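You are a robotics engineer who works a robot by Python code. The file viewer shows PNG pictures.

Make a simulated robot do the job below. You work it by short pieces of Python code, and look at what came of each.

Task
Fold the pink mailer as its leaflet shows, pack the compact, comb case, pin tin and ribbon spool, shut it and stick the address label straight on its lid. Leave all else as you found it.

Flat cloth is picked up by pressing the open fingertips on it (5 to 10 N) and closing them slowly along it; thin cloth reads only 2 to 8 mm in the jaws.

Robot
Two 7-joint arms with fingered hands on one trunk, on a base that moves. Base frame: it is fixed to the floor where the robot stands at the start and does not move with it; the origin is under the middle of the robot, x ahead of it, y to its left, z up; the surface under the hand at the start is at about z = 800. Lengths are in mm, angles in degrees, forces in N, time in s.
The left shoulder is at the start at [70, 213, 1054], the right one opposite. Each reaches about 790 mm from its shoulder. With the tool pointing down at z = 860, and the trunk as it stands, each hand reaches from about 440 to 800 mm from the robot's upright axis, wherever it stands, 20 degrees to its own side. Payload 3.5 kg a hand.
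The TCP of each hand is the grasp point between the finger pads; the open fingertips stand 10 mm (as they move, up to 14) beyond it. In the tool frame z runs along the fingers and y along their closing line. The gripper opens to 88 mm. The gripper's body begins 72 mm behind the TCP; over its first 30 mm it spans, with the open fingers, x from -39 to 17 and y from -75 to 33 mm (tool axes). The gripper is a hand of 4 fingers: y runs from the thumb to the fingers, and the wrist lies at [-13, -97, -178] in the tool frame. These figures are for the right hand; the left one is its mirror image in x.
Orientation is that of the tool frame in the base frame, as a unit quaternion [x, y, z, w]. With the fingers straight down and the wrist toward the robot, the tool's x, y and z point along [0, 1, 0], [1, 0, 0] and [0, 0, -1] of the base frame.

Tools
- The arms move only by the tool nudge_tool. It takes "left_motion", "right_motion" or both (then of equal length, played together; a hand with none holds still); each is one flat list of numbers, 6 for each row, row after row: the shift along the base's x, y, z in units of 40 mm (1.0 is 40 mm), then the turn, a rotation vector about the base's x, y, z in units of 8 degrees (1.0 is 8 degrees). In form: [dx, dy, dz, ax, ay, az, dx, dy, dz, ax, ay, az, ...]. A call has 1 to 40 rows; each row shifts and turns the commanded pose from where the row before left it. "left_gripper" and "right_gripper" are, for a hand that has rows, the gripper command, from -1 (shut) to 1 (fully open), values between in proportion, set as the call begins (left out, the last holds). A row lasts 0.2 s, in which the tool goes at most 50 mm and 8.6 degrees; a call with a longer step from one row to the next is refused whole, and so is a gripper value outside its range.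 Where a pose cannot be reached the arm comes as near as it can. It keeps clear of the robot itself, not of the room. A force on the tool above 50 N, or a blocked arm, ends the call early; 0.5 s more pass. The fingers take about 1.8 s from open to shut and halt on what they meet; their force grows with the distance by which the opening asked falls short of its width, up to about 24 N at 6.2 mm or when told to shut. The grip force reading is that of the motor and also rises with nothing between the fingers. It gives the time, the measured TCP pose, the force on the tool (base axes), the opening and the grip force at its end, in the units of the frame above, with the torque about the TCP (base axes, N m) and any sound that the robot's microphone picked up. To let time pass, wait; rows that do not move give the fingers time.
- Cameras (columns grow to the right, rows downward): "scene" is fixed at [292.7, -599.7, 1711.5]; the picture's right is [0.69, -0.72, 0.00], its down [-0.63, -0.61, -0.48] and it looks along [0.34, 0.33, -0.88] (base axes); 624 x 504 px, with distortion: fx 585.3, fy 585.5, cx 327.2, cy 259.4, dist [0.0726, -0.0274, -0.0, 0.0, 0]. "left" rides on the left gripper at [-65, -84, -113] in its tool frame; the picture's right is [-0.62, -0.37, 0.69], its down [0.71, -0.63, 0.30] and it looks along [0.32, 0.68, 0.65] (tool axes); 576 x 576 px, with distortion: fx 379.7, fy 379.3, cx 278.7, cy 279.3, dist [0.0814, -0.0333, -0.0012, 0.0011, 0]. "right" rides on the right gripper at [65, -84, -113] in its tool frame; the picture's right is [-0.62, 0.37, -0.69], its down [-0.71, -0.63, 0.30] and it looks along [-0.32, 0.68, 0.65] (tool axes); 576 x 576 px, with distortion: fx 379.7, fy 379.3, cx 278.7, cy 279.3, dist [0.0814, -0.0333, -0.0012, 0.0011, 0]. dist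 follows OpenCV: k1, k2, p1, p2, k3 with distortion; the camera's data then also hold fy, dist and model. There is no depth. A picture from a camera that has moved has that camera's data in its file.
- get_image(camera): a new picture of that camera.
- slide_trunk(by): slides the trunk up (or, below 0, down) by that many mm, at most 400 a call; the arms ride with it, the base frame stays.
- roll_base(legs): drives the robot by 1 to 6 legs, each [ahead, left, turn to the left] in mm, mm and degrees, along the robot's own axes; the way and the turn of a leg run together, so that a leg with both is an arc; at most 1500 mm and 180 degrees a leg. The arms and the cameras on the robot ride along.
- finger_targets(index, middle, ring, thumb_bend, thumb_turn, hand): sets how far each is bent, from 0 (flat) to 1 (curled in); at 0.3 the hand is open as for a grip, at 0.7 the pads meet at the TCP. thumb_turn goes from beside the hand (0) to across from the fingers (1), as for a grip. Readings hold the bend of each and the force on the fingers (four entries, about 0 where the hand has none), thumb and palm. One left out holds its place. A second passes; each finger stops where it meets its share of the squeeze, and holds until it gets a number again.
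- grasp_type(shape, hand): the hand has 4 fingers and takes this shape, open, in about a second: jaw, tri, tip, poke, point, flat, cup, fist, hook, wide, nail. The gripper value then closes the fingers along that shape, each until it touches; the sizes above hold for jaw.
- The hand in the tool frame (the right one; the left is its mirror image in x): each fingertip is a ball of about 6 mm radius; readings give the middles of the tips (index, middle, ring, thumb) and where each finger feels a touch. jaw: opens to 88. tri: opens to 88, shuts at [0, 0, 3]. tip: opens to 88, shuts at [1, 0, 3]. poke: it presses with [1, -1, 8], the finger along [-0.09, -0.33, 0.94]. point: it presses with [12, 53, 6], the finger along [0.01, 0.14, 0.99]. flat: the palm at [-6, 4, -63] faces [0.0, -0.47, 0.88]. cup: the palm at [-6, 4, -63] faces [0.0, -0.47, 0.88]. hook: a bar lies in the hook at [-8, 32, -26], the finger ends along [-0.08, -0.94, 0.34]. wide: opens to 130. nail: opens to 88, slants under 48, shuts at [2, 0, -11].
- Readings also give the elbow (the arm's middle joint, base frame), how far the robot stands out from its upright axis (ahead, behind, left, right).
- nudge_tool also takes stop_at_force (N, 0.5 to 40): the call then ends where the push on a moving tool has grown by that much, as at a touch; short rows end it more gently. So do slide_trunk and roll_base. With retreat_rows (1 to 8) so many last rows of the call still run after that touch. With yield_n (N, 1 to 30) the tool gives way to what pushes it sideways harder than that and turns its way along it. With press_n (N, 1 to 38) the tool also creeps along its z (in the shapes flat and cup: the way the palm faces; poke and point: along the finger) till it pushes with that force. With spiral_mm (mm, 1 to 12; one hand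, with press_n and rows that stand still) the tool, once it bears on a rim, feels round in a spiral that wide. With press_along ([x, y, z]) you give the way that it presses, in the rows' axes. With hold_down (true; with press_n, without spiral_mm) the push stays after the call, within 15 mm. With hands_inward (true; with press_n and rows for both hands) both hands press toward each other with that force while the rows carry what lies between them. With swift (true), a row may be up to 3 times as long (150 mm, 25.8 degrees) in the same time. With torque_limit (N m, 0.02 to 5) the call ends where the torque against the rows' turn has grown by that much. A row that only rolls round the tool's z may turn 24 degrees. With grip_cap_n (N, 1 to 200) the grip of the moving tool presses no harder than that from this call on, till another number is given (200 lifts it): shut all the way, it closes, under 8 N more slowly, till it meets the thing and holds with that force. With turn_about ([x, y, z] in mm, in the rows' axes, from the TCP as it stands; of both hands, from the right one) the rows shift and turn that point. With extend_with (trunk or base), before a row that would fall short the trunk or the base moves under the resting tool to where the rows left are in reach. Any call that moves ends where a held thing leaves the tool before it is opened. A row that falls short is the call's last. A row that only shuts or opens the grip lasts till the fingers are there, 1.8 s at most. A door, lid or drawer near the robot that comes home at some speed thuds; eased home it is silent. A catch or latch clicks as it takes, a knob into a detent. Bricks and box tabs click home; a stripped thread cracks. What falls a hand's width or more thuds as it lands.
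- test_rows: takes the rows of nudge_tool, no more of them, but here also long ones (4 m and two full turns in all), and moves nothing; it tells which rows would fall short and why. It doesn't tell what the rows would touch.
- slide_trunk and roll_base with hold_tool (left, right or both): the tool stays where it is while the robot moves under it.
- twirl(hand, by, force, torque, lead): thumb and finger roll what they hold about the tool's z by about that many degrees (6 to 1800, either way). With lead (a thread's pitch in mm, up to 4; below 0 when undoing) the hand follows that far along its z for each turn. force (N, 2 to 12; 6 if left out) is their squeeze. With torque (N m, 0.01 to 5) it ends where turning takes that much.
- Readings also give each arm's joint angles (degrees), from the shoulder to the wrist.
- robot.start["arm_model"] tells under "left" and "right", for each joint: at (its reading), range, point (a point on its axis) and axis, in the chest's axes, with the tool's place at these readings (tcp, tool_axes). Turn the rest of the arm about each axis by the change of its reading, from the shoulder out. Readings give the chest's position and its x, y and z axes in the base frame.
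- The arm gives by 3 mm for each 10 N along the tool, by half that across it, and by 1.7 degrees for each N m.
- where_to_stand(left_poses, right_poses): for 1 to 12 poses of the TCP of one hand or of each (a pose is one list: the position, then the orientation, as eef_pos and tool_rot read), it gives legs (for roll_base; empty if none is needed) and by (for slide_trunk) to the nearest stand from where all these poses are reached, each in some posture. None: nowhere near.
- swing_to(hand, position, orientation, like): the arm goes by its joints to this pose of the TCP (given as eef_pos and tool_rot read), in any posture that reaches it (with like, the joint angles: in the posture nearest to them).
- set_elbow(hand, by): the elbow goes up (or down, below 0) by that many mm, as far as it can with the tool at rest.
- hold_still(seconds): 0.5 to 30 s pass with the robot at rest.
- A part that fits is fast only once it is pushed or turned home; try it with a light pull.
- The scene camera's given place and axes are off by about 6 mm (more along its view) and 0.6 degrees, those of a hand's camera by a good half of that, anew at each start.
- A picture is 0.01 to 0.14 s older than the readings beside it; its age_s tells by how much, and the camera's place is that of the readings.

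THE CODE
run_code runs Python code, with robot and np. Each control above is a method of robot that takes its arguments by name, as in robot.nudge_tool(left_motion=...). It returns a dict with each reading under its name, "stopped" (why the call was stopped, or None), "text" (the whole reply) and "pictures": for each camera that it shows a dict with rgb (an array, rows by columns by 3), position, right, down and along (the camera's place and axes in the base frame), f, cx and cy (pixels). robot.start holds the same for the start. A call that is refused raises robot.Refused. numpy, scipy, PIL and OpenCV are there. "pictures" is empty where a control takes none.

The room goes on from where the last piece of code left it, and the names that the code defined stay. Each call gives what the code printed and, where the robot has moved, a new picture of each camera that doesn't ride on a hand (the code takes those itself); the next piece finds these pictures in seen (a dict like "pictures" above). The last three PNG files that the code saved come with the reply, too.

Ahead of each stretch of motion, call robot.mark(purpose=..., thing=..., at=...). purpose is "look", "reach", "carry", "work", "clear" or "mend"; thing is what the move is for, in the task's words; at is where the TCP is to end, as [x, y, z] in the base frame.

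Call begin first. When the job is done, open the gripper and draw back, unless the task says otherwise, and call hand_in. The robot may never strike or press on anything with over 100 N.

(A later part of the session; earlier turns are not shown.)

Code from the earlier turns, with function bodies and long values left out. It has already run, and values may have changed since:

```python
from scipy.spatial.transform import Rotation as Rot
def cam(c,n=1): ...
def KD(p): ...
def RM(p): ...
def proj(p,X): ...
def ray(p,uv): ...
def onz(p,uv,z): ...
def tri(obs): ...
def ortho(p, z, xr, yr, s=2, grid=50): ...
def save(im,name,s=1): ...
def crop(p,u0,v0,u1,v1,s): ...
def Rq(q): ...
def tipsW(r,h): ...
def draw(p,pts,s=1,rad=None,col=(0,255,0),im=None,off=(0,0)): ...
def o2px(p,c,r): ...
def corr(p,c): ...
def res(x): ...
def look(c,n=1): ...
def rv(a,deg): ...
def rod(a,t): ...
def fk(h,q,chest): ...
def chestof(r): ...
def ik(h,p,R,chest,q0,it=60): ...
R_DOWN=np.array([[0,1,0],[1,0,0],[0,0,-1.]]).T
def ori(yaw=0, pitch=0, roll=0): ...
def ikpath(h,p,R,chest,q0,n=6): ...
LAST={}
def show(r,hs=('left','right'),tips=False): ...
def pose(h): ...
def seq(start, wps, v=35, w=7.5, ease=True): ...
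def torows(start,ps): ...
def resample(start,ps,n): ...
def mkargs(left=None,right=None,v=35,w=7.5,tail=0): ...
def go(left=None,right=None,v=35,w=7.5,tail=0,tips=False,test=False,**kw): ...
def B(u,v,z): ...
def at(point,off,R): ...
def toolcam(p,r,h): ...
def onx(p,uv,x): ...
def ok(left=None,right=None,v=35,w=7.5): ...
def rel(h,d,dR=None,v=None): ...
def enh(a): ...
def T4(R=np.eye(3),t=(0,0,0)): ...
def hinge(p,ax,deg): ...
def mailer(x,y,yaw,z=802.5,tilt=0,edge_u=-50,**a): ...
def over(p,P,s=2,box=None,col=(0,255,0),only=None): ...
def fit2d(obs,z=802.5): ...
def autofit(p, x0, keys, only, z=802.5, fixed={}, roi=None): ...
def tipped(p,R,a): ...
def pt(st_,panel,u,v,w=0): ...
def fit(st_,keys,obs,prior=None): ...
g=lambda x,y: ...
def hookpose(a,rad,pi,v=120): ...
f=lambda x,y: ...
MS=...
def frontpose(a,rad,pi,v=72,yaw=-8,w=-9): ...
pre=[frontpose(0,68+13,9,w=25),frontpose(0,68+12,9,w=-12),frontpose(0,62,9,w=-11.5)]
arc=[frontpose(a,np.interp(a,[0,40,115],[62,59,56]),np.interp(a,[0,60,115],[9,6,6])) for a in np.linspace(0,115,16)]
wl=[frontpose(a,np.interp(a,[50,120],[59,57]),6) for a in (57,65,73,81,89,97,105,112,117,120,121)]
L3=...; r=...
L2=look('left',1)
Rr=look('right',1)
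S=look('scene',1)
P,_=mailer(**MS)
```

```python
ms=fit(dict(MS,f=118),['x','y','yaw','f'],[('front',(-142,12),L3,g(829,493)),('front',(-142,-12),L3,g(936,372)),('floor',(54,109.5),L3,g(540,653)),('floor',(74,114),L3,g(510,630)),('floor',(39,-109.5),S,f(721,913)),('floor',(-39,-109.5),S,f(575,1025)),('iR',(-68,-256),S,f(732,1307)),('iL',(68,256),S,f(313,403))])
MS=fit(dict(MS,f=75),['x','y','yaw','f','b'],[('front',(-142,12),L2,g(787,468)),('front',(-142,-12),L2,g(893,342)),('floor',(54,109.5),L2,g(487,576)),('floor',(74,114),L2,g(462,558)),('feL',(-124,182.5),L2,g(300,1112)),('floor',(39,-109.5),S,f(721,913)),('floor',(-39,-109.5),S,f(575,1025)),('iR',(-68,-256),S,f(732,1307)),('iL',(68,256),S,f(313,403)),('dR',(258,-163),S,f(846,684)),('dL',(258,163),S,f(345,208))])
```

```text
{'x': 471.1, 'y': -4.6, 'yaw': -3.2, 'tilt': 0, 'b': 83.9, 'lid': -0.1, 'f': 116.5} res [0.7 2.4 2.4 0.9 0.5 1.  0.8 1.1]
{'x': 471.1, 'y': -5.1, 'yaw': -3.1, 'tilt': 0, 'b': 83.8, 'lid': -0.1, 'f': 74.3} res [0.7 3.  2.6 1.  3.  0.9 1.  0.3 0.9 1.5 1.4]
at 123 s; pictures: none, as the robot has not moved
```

```python
wl=[frontpose(a,57,6) for a in (84,96,108,118,126,131,134,135)]
if ok(wl):
    r=go(left=wl,tail=1,tips=True)
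    L3=look('left',1)
    r=robot.hold_still(seconds=1.2); show(r)
    r=go(left=[frontpose(a,57,6) for a in (128,116,104,92,82,74)],tips=True)
L2=look('left',1); Rr=look('right',1); S=look('scene',1)
P,_=mailer(**dict(MS,f=131)); save(over(L3,P),'r.png')
MS['f']=87; P,_=mailer(**MS); save(over(L2,P),'l.png'); save(over(S,P,4,(30,40,350,380)),'s.png')
```

```text
t 124.6 stopped: None
left [463.2  67.3 843.4] yaw/pitch/roll [-7.6  5.9 -0. ] F [-4.8, 0.4, 2.0] M [0.02, 0.03, 0.06] w 95.7 ff [0.0, 0.0, 0.0, 0.0, 5.1, 0.0] q [115.   7.  37. 114.  36.  37.   1.]
   bend [0.0, 0.02, 0.01, 0.38, 1.0] tips [[-9.1, 79.9, -19.3], [9.1, 87.2, -14.3], [26.8, 81.0, -18.0], [-0.8, -30.1, -11.1]] 
   W [[538.8, 48.1, 870.9], [548.9, 65.1, 866.6], [544.7, 83.5, 869.7], [432.3, 70.6, 851.3]]
right [473.7 -50.4 810. ] yaw/pitch/roll [72.3 -1.2 -0.3] F [2.6, 0.8, 18.3] M [-0.03, 0.02, 0.0] w 0.0 ff [0.1, 20.4, 0.0, 0.1, 0.0, 0.0] q [110.  10.  21.  91. -11. -11. -74.]
   bend [0.72, 0.72, 0.71, 0.77, 1.0] tips [[4.4, -2.8, 2.3], [-9.9, -1.5, 1.2], [-22.4, 1.5, -0.1], [-2.2, 4.5, -1.4]] 
   W [[468.7, -51.8, 807.7], [482.7, -54.9, 808.9], [495.5, -55.8, 810.2], [477.2, -46.8, 811.3]]
   left_touch : [None, None, None, [2.3, -25.9, -3.4]]
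   right_still pressing with : 20
   right_touch : [None, [-6.9, 0.1, 3.3], None, None]
   left joints allow a turn about the tool's z of : [200.0, -100.0]
t 125.8 stopped: None
left [463.5  67.4 843.2] yaw/pitch/roll [-7.6  5.9 -0. ] F [-4.8, -0.7, 1.6] M [0.03, 0.08, -0.01] w 95.7 ff [0.0, 0.0, 0.1, 0.0, 4.5, 0.1] q [115.   7.  37. 114.  36.  37.   0.]
right [473.7 -50.4 810. ] yaw/pitch/roll [72.3 -1.2 -0.3] F [2.7, 1.8, 18.9] M [-0.03, 0.01, -0.02] w 0.0 ff [0.1, 20.5, 0.1, 0.1, 0.0, 0.0] q [110.  10.  21.  91. -11. -11. -74.]
   left_mean force : [-4.65, -0.26, 2.03]
   left_touch : [None, None, None, [2.1, -26.0, -3.9]]
   right_mean force : [2.25, 1.1, 19.27]
   right_still pressing with : 20
   right_touch : [None, [-6.7, 0.0, 2.7], None, None]
t 127.3 stopped: None
left [408.6  66.7 847.1] yaw/pitch/roll [-8.   6.  -0.1] F [0.3, 0.1, 0.0] M [-0.01, 0.0, -0.02] w 92.6 ff [0.0, 0.1, 0.0, 0.1, 0.0, 0.2] q [117.   4.  39. 126.  46.  44.  15.]
   bend [0.0, 0.02, 0.01, 0.38, 1.0] tips [[-9.1, 79.9, -19.3], [9.1, 87.2, -14.3], [26.8, 81.0, -18.0], [0.1, -27.2, -11.1]] 
   W [[484.0, 46.9, 874.7], [494.3, 63.8, 870.5], [490.2, 82.3, 873.5], [380.7, 70.8, 855.3]]
right [473.7 -50.4 810. ] yaw/pitch/roll [72.2 -1.1 -0.3] F [1.1, 0.6, 20.2] M [-0.04, 0.03, -0.03] w 0.0 ff [0.0, 20.8, 0.0, 0.1, 0.1, 0.0] q [110.  10.  21.  91. -11. -11. -74.]
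   bend [0.72, 0.72, 0.71, 0.77, 1.0] tips [[5.2, -2.1, 1.3], [-9.9, -1.5, 1.2], [-22.4, 1.5, -0.1], [-2.2, 4.5, -1.4]] 
   W [[468.1, -50.8, 808.7], [482.7, -54.9, 808.9], [495.5, -55.8, 810.2], [477.2, -46.8, 811.3]]
   right_still pressing with : 20
   right_touch : [None, [-6.1, -0.3, 2.4], None, None]
   left joints allow a turn about the tool's z of : [0.0, -210.0]
at 127 s; pictures: scene, r.png, l.png, s.png
```

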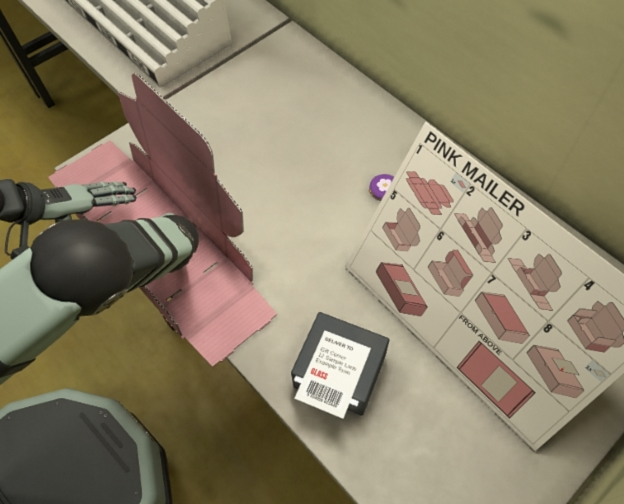

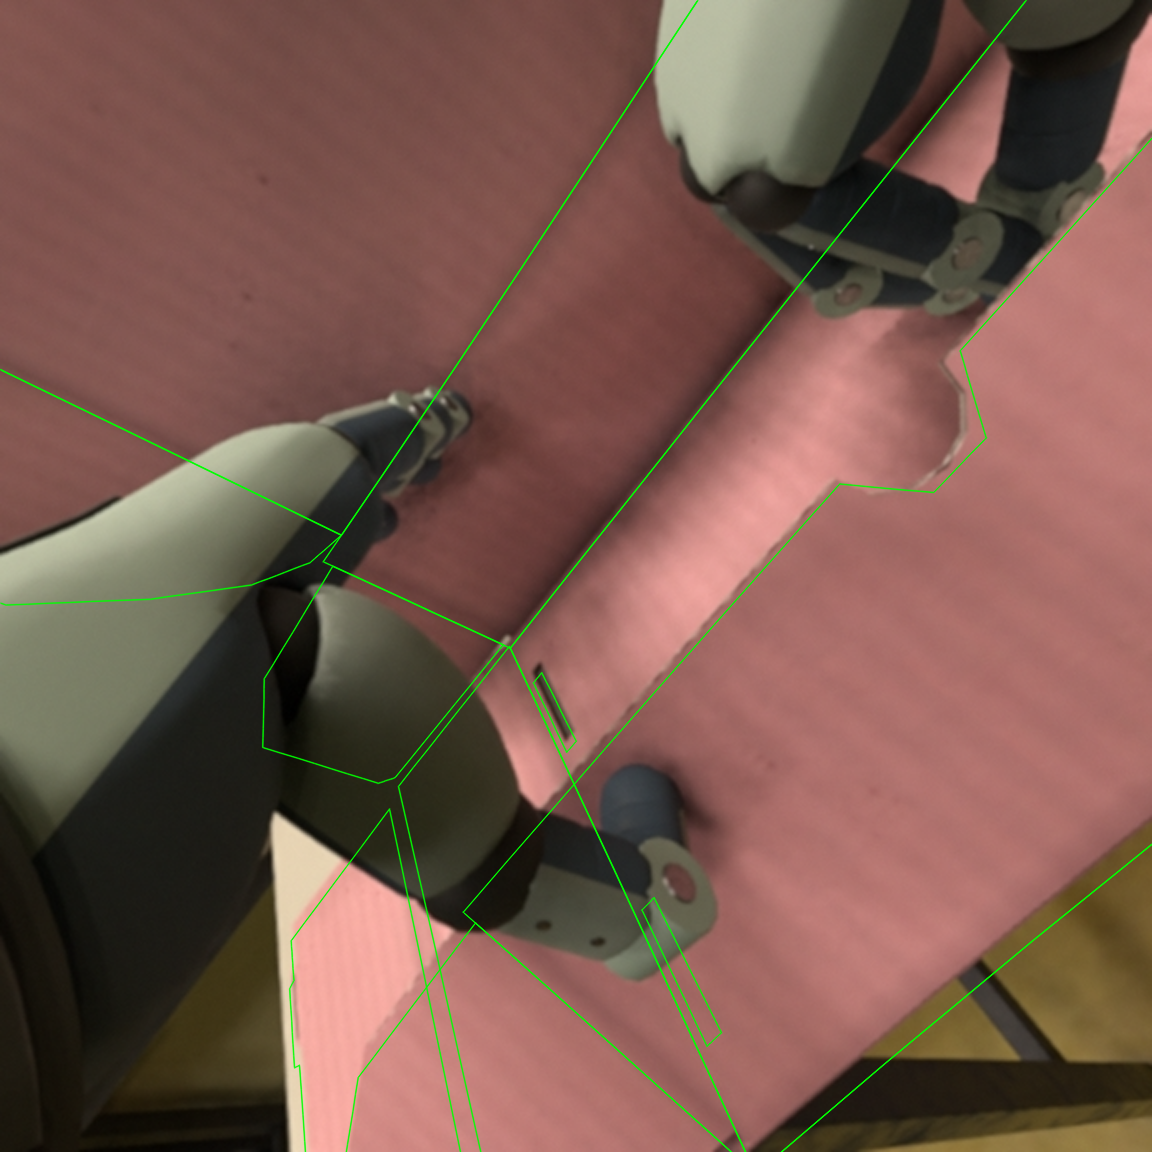

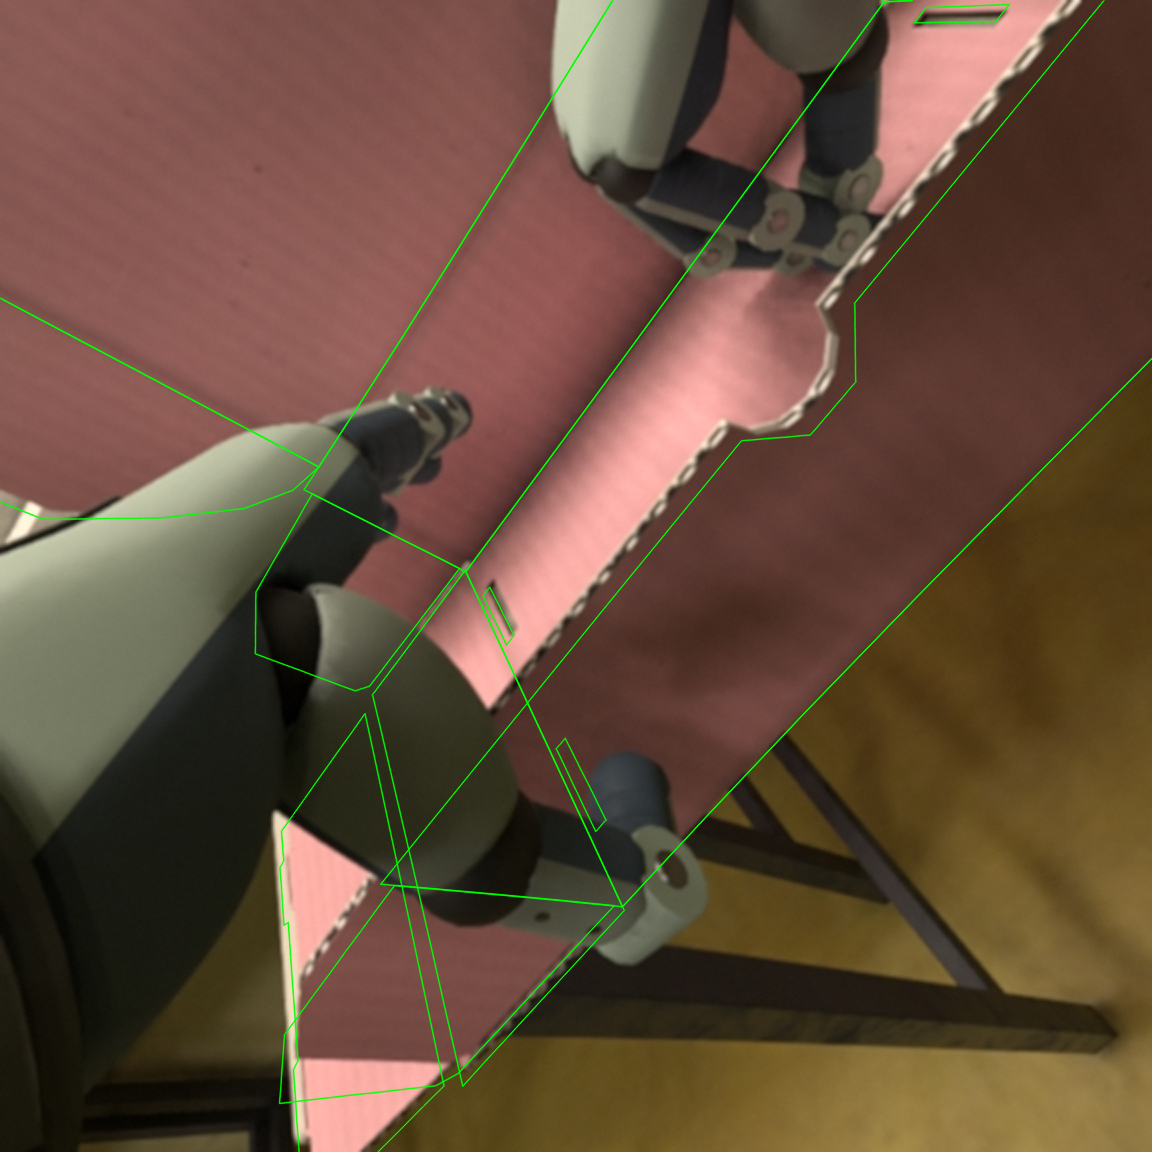

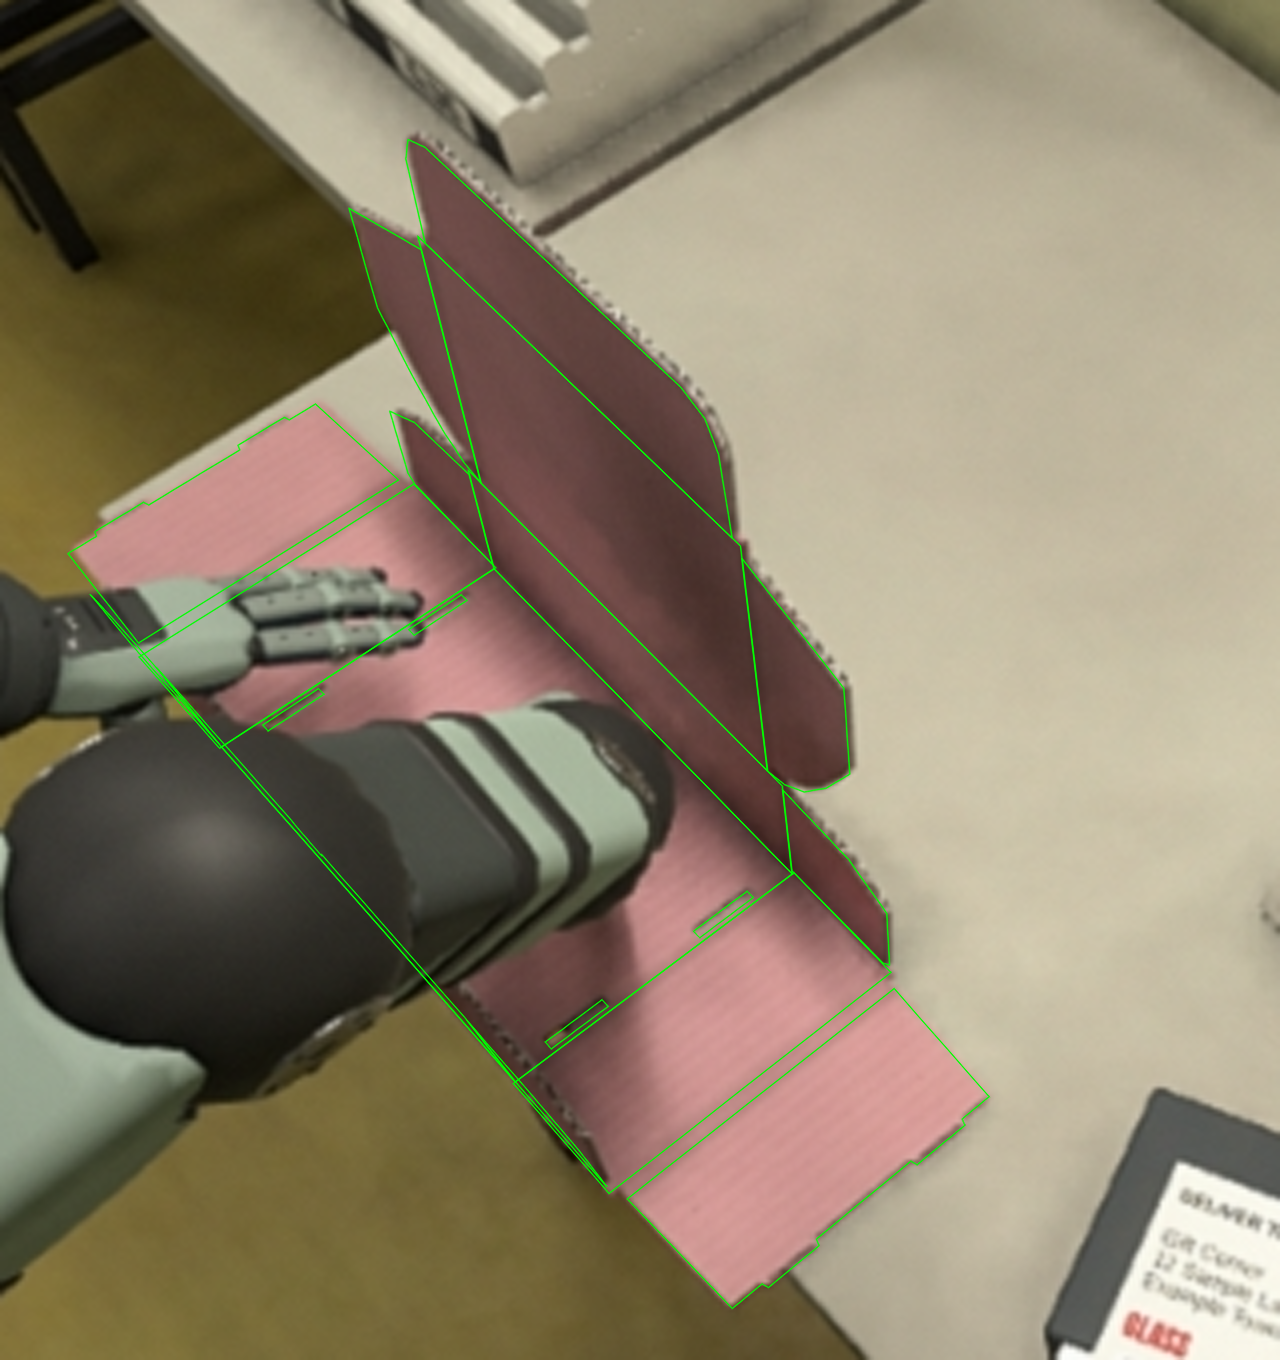

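```python
MS=fit(dict(MS,f=90),['x','y','yaw','f','b'],[('front',(-142,12),L2,g(725,424)),('front',(-142,-12),L2,g(820,303)),('floor',(54,109.5),L2,g(493,583)),('floor',(74,114),L2,g(467,565)),('floor',(39,-109.5),S,f(721,913)),('floor',(-39,-109.5),S,f(575,1025)),('iR',(-68,-256),S,f(731,1307)),('iL',(68,256),S,f(318,401)),('dR',(258,-163),S,f(846,685)),('dL',(258,163),S,f(350,207))])
BC=np.array([MS['x'],MS['y']]); BT=MS['yaw']
IDXF=[-9.1,79.9,-19.3]
def earpose(ear,a,yaw,r=48,h=32,w=-9,pi=0,off=None,ms=None):
    s=dict(ms or MS); s[ear]=a; sg=1 if ear[-1]=='L' else -1; u=(74+h)*(1 if ear[0]=='b' else -1)
    R=ori(yaw,pi); o=off if off is not None else (IDXF if sg>0 else [-IDXF[0],IDXF[1],IDXF[2]])
    return (at(pt(s,ear,u,sg*(113+r),w),o,R),R)
e0=earpose('feL',0,-90,r=62,h=50,w=-18); e1=earpose('feL',0,-90,r=50,w=-14)
app=[rel('left',[-5,10,40],v=20),([385,170,890],ori(-45,3)),(e0[0]+[0,0,25],e0[1]),e1+(15,)]
fe=[earpose('feL',a,-90) for a in np.linspace(5,134,12)]
bk=[earpose('feL',a,-90,w=-10) for a in (115,95)]
b0=earpose('beL',0,-82,r=92,w=-20); b1=earpose('beL',0,-82,r=50,w=-18)
mid=[earpose('feL',80,-88,r=60,w=-22,h=34),(at(B(30,185,838),IDXF,ori(-85,0)),ori(-85,0)),(at(B(60,203,837),IDXF,ori(-83,0)),ori(-83,0)),b0,b1+(15,)]
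be=[earpose('beL',a,-82) for a in np.linspace(5,134,12)]
print(ok(app+fe+bk)); 
c=chestof(LAST); q=LAST['left_joint angles']
for w_ in app+fe[::4]+mid+be[::4]:
    q,ep,er,_=ikpath('left',w_[0],w_[1],c,q,4); print(w_[0].round(),q.round(),round(ep,1))
```

```text
{'x': 471.7, 'y': -5.4, 'yaw': -3.4, 'tilt': 0, 'b': 83.7, 'lid': -0.1, 'f': 91.3} res [0.7 1.8 3.3 1.5 1.3 1.2 0.7 0.7 1.4 1.1]
True
[404.  77. 887.] [124.   7.  41. 131.  47.  40.  15.] 0.2
Traceback (most recent call last):
  File "code54", line 19, in <module>
    q,ep,er,_=ikpath('left',w_[0],w_[1],c,q,4); print(w_[0].round(),q.round(),round(ep,1))
                                                      ^^^^^^^^^^^
AttributeError: 'list' object has no attribute 'round'. Did you mean: 'count'?
at 127 s; pictures: scene
```

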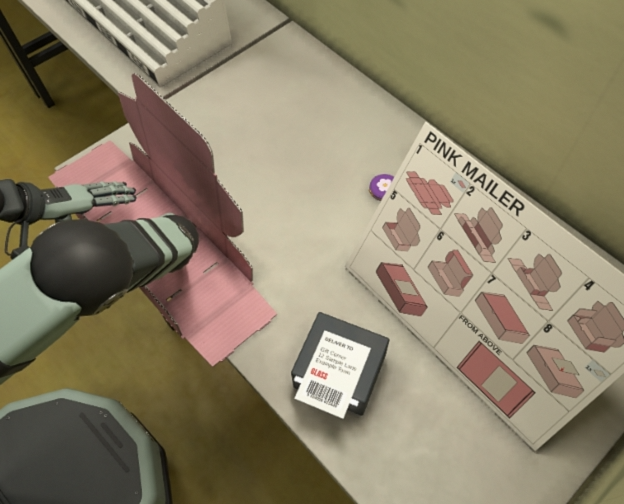

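```python
robot.mark(purpose='reach',thing='pink mailer front left ear',at=list(e1[0]))
r=robot.finger_targets(middle=0.92,ring=0.92,hand='left')
r=go(left=app,v=30,tips=True)
L3=look('left',1); P,_=mailer(**MS); save(over(L3,P),'r.png')
if max(r['left_finger forces'])<1 and min(r['left_bend'][1:3])>0.7:
    robot.mark(purpose='work',thing='pink mailer front left ear',at=list(fe[-1][0]))
    r=go(left=fe,tail=1,tips=True)
L2=look('left',1); Rr=look('right',1)
P,_=mailer(**dict(MS,feL=130)); save(over(L2,P),'l.png'); save(over(Rr,P),'s.png')
```

```text
t 132.8 stopped: None
left [403.  243.6 816.2] yaw/pitch/roll [-90.1   0.3   0. ] F [-0.3, -0.1, 0.9] M [0.0, 0.02, -0.03] w 92.3 ff [0.1, 0.0, 0.0, 0.0, 0.0, 0.0] q [ 117.   45.   18.   99.    3.  -34. -120.]
   bend [0.0, 0.92, 0.92, 0.4, 0.99] tips [[-9.1, 79.9, -19.3], [7.9, -10.8, -37.2], [20.6, -13.7, -40.2], [0.0, -25.5, -11.0]] 
   W [[393.7, 163.8, 836.0], [410.9, 254.6, 853.3], [423.6, 257.5, 856.3], [403.1, 269.2, 827.0]]
right [473.8 -50.  809.8] yaw/pitch/roll [72.3 -1.3 -0.4] F [2.2, 0.6, 20.7] M [-0.04, 0.05, 0.02] w 0.0 ff [0.0, 20.3, 0.0, 0.0, 0.0, 0.0] q [110.  10.  21.  91. -11. -11. -74.]
   bend [0.72, 0.73, 0.71, 0.77, 1.0] tips [[5.2, -2.1, 1.3], [-9.9, -1.5, 1.2], [-22.4, 1.5, -0.1], [-1.9, 5.3, -2.4]] 
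   W [[468.2, -50.4, 808.5], [482.8, -54.5, 808.7], [495.6, -55.4, 810.0], [477.2, -45.5, 812.1]]
   right_still pressing with : 20
   right_touch : [None, [-6.9, 0.2, 2.8], None, None]
   left joints allow a turn about the tool's z of : [110.0, -90.0]
t 136.7 stopped: None
left [452.9 163.2 814.3] yaw/pitch/roll [-90.1  -0.2  -0. ] F [0.4, 1.6, -0.4] M [-0.03, 0.01, 0.0] w 94.5 ff [0.7, 0.0, 0.1, 0.0, 0.0, 0.0] q [ 108.   33.   30.   91.    4.  -32. -110.]
   bend [0.0, 0.92, 0.92, 0.4, 0.99] tips [[-2.8, 83.5, -23.1], [7.9, -10.8, -37.2], [20.6, -13.7, -40.2], [0.0, -25.5, -11.0]] 
   W [[449.9, 79.6, 837.1], [460.8, 173.8, 851.5], [473.5, 176.7, 854.6], [453.0, 188.7, 825.4]]
right [473.8 -49.9 809.8] yaw/pitch/roll [72.4 -1.3 -0.4] F [2.2, 0.9, 19.0] M [-0.04, 0.01, -0.02] w 0.0 ff [0.1, 20.4, 0.0, 0.1, 0.0, 0.1] q [110.  10.  21.  91. -11. -10. -74.]
   bend [0.73, 0.73, 0.71, 0.77, 1.0] tips [[5.1, -3.3, 0.6], [-9.9, -1.5, 1.2], [-22.4, 1.5, -0.1], [-1.9, 5.3, -2.4]] 
   W [[467.9, -51.5, 809.2], [482.8, -54.4, 808.7], [495.6, -55.2, 810.0], [477.2, -45.4, 812.1]]
   left_touch : [[-6.9, 88.6, -22.9], None, None, None]
   right_still pressing with : 20
   right_touch : [None, [-6.5, 0.6, 2.7], None, None]
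   left joints allow a turn about the tool's z of : [120.0, -290.0]
at 137 s; pictures: scene, r.png, l.png, s.png
```

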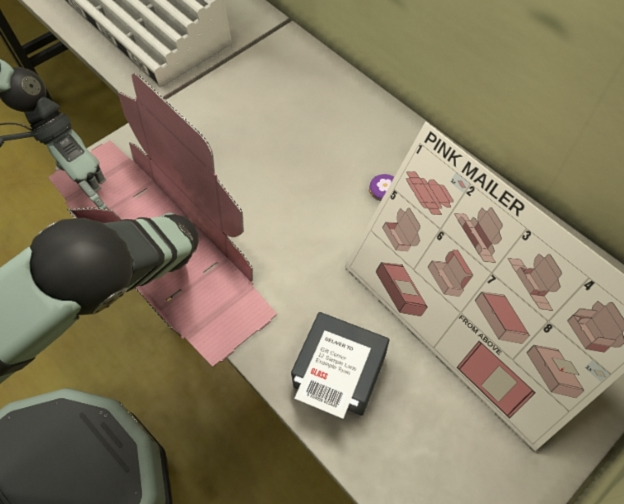

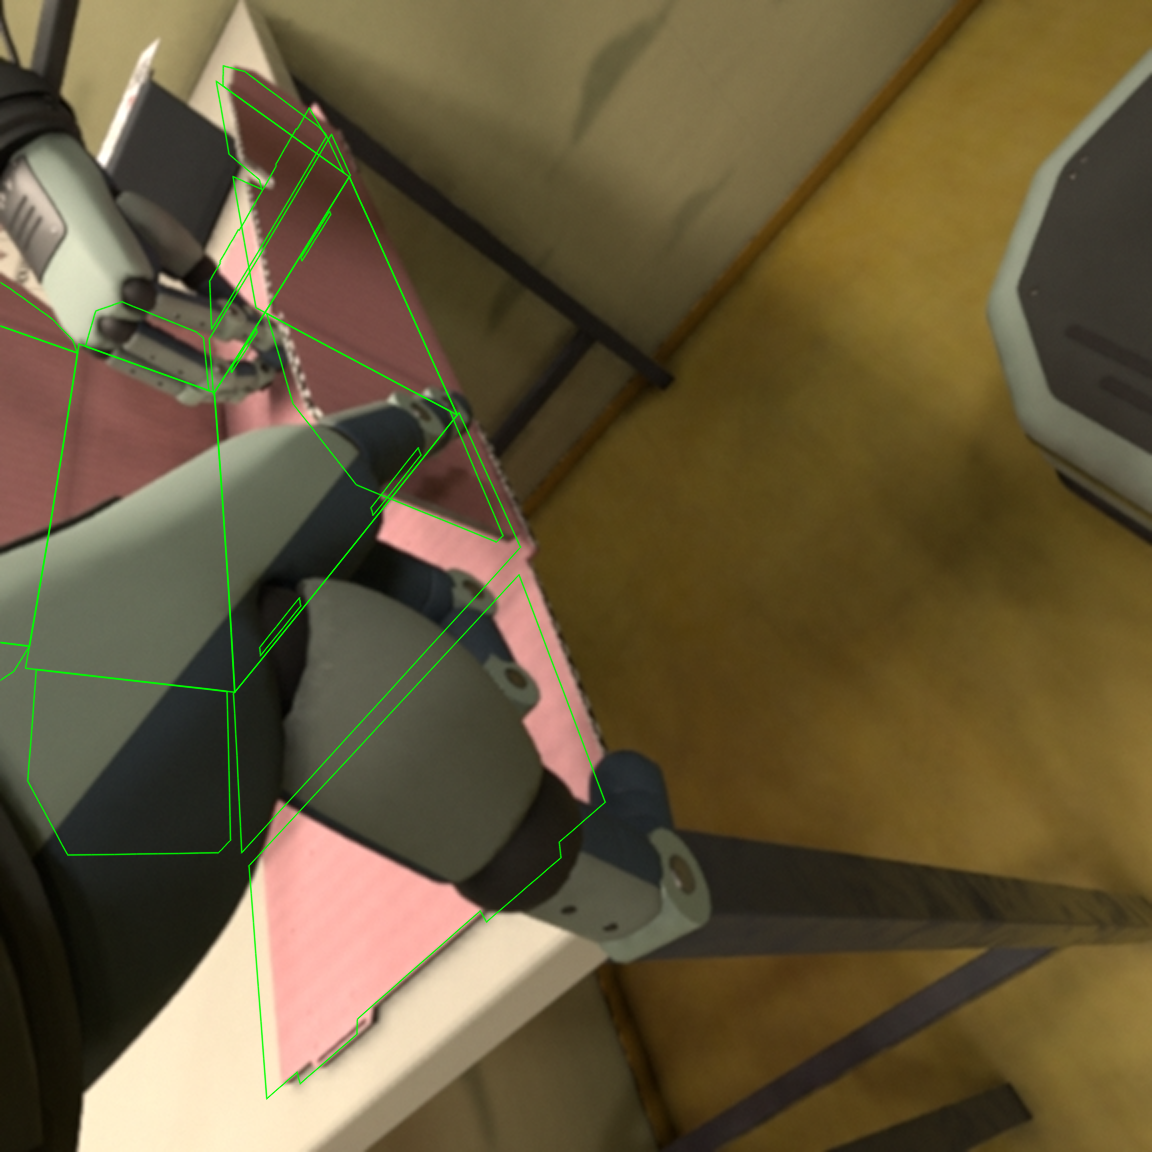

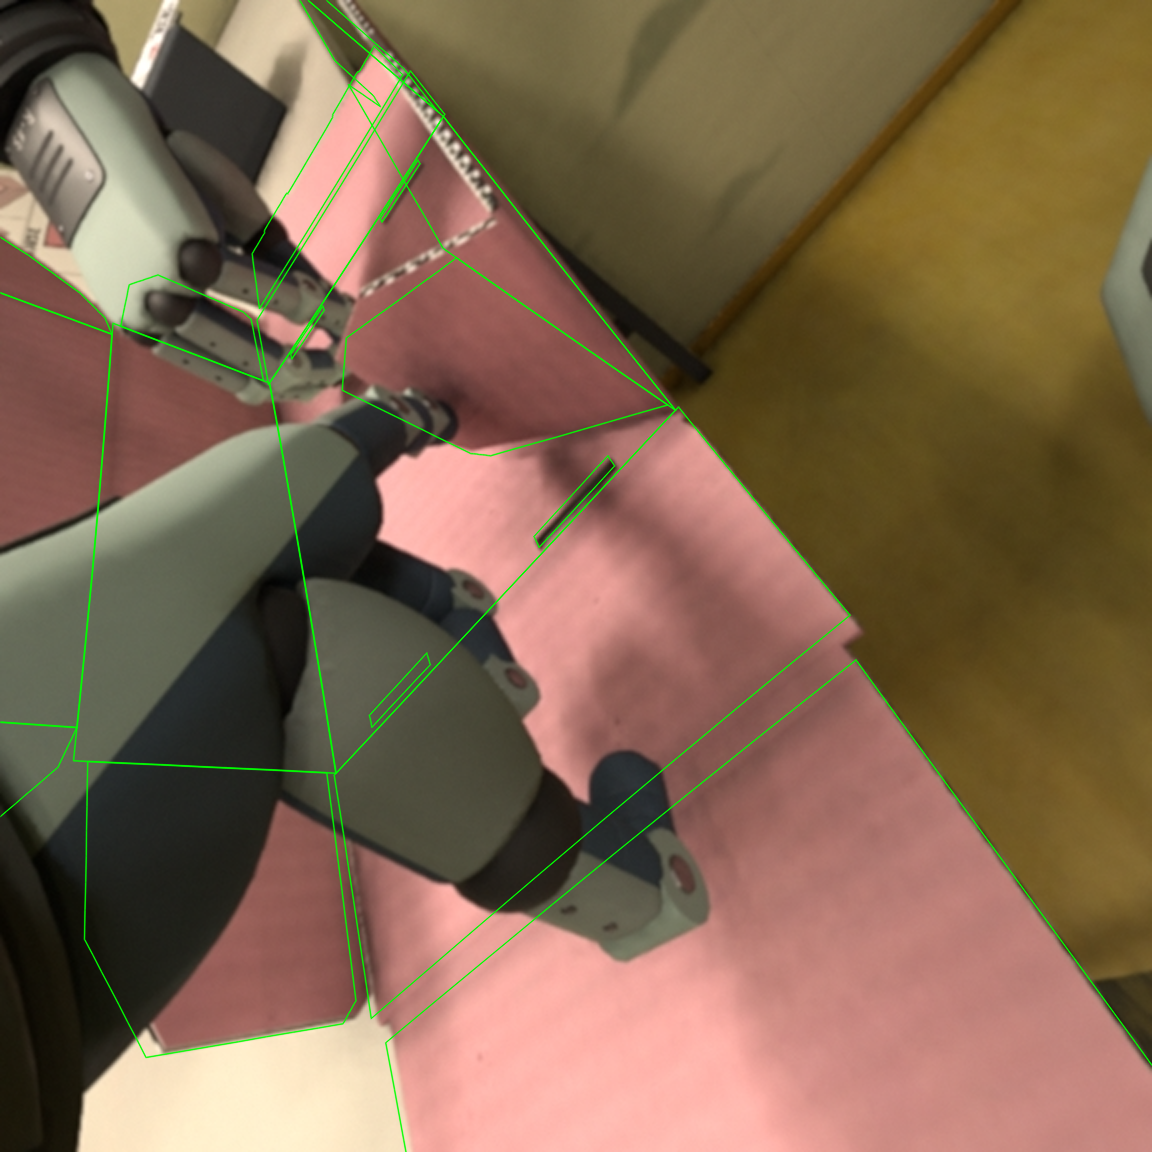

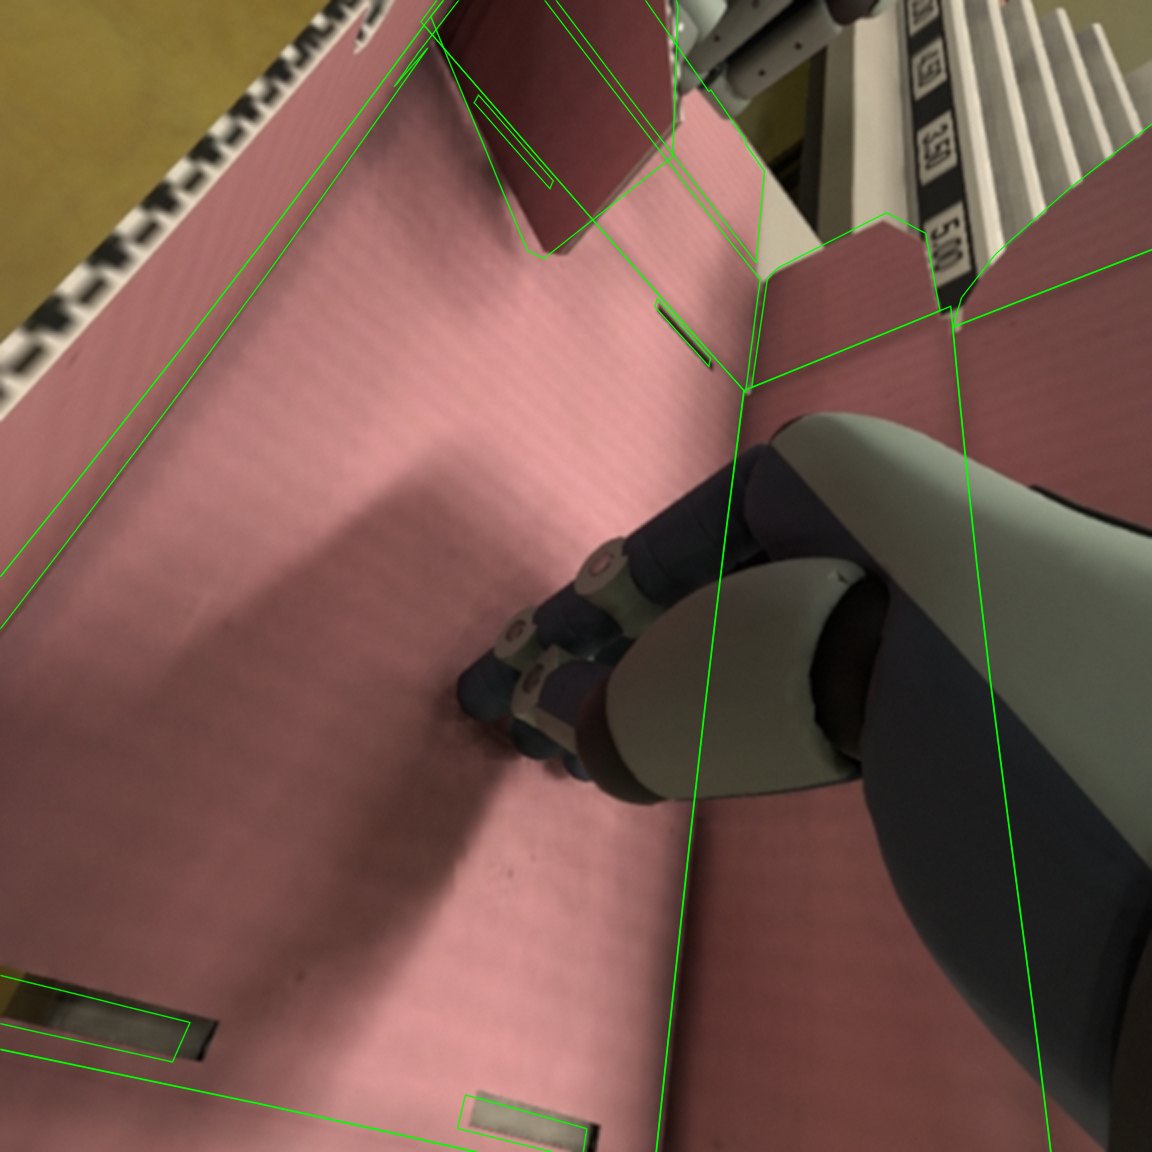

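```python
import inspect
print(ok(left=bk+mid+be), ok(left=bk+mid), )
for x in bk+mid+be:
    e=Rot.from_matrix(x[1]@R_DOWN.T).as_euler('ZXY',degrees=True); print(np.round(x[0],1), np.round([e[0],-e[2],e[1]],1))
ps=look('scene',3); pl=look('left',2); pr=look('right',2)
S=dict(MS); S['feL']=128
P,M=mailer(**S)
save(over(ps,P,4,(30,40,350,380)),'a.png',1); save(over(pl,P,2),'b.png',1); save(over(pr,P,2),'c.png',1)
```

```text
True True
[460.5 179.1 814.1] [-90.  -0.   0.]
[462.4 195.7 814.1] [-90.  -0.   0.]
[467.7 221.5 816. ] [-88.  -0.   0.]
[514.7 257.9 818.7] [-85.  -0.   0.]
[542.9 274.1 817.7] [-83.  -0.   0.]
[579.  273.9 812.8] [-82.  -0.   0.]
[574.5 232.  813. ] [-82.  -0.   0.]
[561.4 231.4 814.5] [-82.  -0.   0.]
[551.7 232.  815.5] [-82.  -0.   0.]
[542.1 230.6 816.6] [-82.  -0.   0.]
[532.9 227.2 817.6] [-82.  -0.   0.]
[524.7 222.1 818.5] [-82.  -0.   0.]
[517.6 215.3 819.2] [-82.  -0.   0.]
[512.1 207.3 819.7] [-82.  -0.   0.]
[508.3 198.3 820.1] [-82.  -0.   0.]
[506.4 188.7 820.3] [-82.  -0.   0.]
[506.4 178.9 820.2] [-82.  -0.   0.]
[508.5 169.4 819.9] [-82.  -0.   0.]
[512.4 160.4 819.4] [-82.  -0.   0.]
at 137 s; pictures: scene, a.png, b.png, c.png
```

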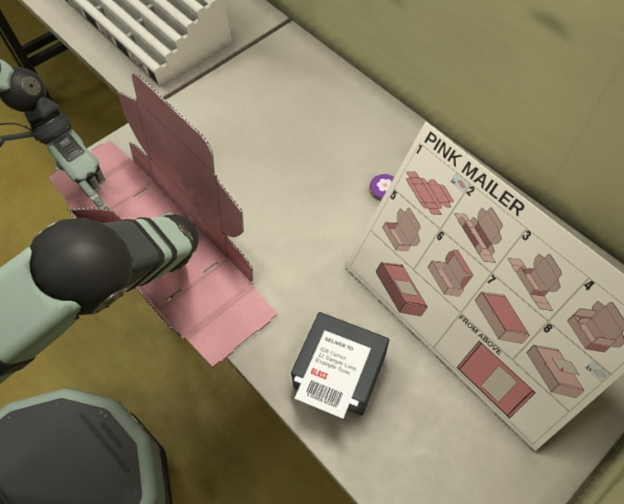

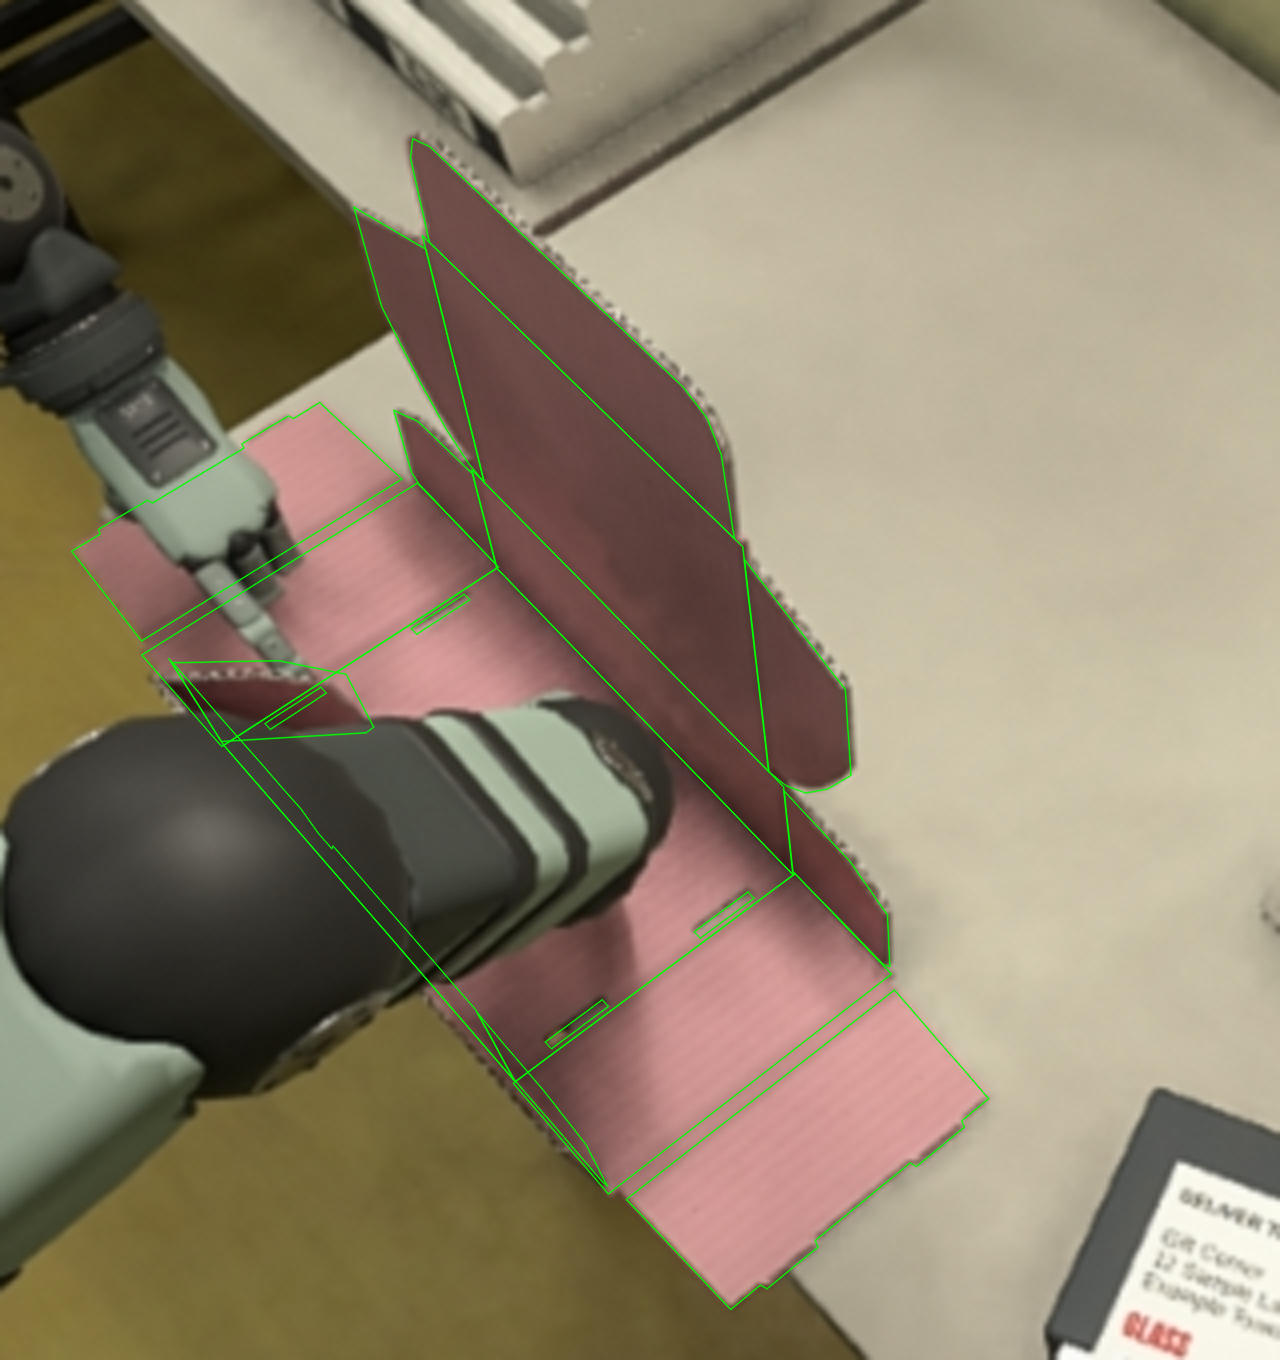

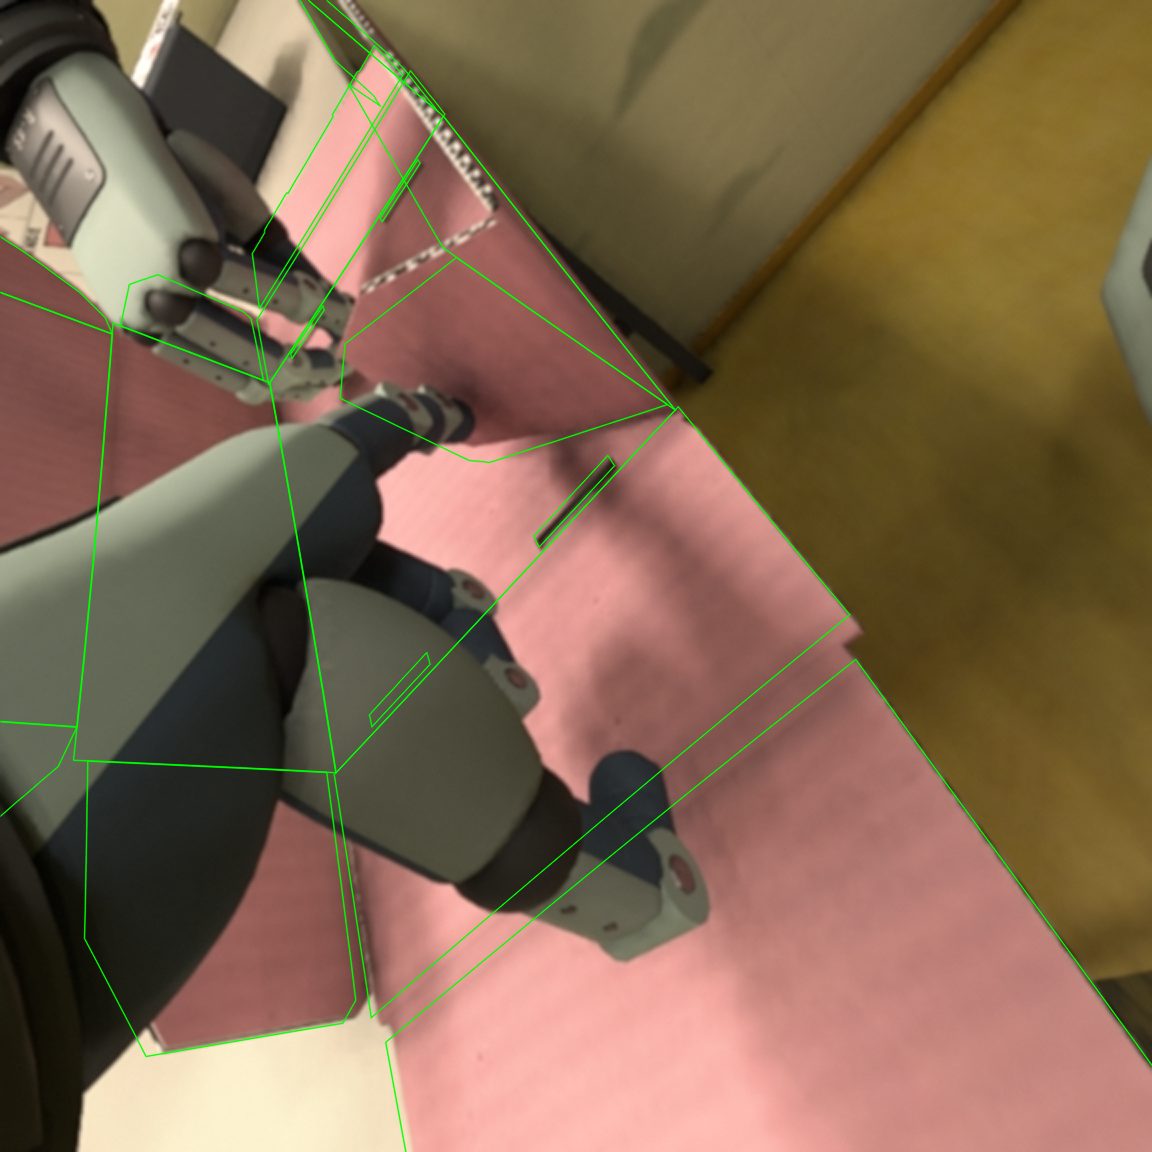

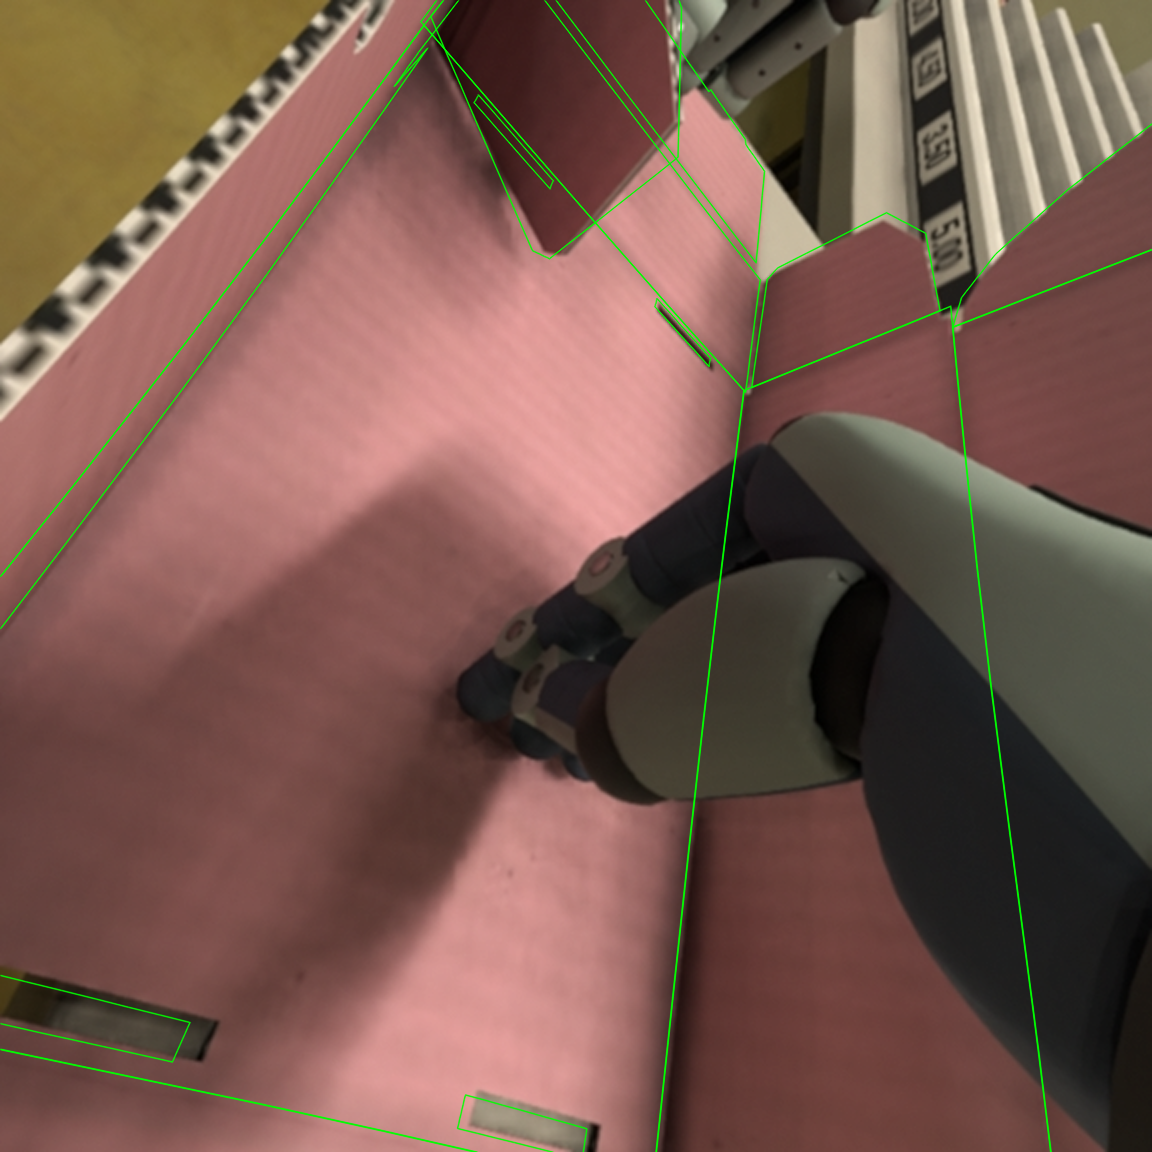

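```python
robot.mark(purpose="reach",thing="back-left ear of the mailer",at=np.round(mid[-1][0]).tolist())
go(left=bk+mid,v=30,tips=True)
ps=look('scene',3); pl=look('left',2); pr=look('right',2)
S=dict(MS); S['feL']=86
P,M=mailer(**S)
save(over(ps,P,4,(30,40,350,380)),'a.png',1); save(over(pl,P,2),'b.png',1); save(over(pr,P,2),'c.png',1)
```

```text
t 139.9 stopped: None
left [574.2 233.5 811.7] yaw/pitch/roll [-82.    0.1  -0. ] F [-0.2, -0.4, 0.0] M [0.03, -0.04, 0.01] w 90.5 ff [0.0, 0.1, 0.0, 0.0, 0.1, 0.0] q [  91.   26.   35.   44.   -1.  -57. -103.]
   bend [0.02, 0.92, 0.92, 0.4, 0.99] tips [[-9.9, 78.9, -18.3], [7.9, -10.8, -37.2], [20.6, -13.7, -40.2], [0.0, -25.5, -11.0]] 
   W [[575.4, 154.0, 830.2], [580.5, 245.4, 848.9], [592.7, 250.0, 851.9], [570.6, 258.8, 822.6]]
right [473.8 -49.8 809.7] yaw/pitch/roll [72.3 -1.2 -0.3] F [1.6, 0.7, 19.3] M [-0.06, 0.06, -0.01] w 0.0 ff [0.0, 20.5, 0.0, 0.1, 0.0, 0.0] q [110.  10.  21.  91. -11. -10. -74.]
   bend [0.73, 0.73, 0.71, 0.77, 1.0] tips [[4.3, -3.6, 1.2], [-9.9, -1.5, 1.2], [-22.4, 1.5, -0.1], [-1.9, 5.3, -2.4]] 
   W [[468.6, -51.9, 808.6], [482.8, -54.3, 808.6], [495.6, -55.2, 809.9], [477.2, -45.3, 812.0]]
   right_still pressing with : 20
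   right_touch : [None, [-7.1, -0.2, 3.1], None, None]
   left joints allow a turn about the tool's z of : [10.0, -150.0]
at 140 s; pictures: scene, a.png, b.png, c.png
```

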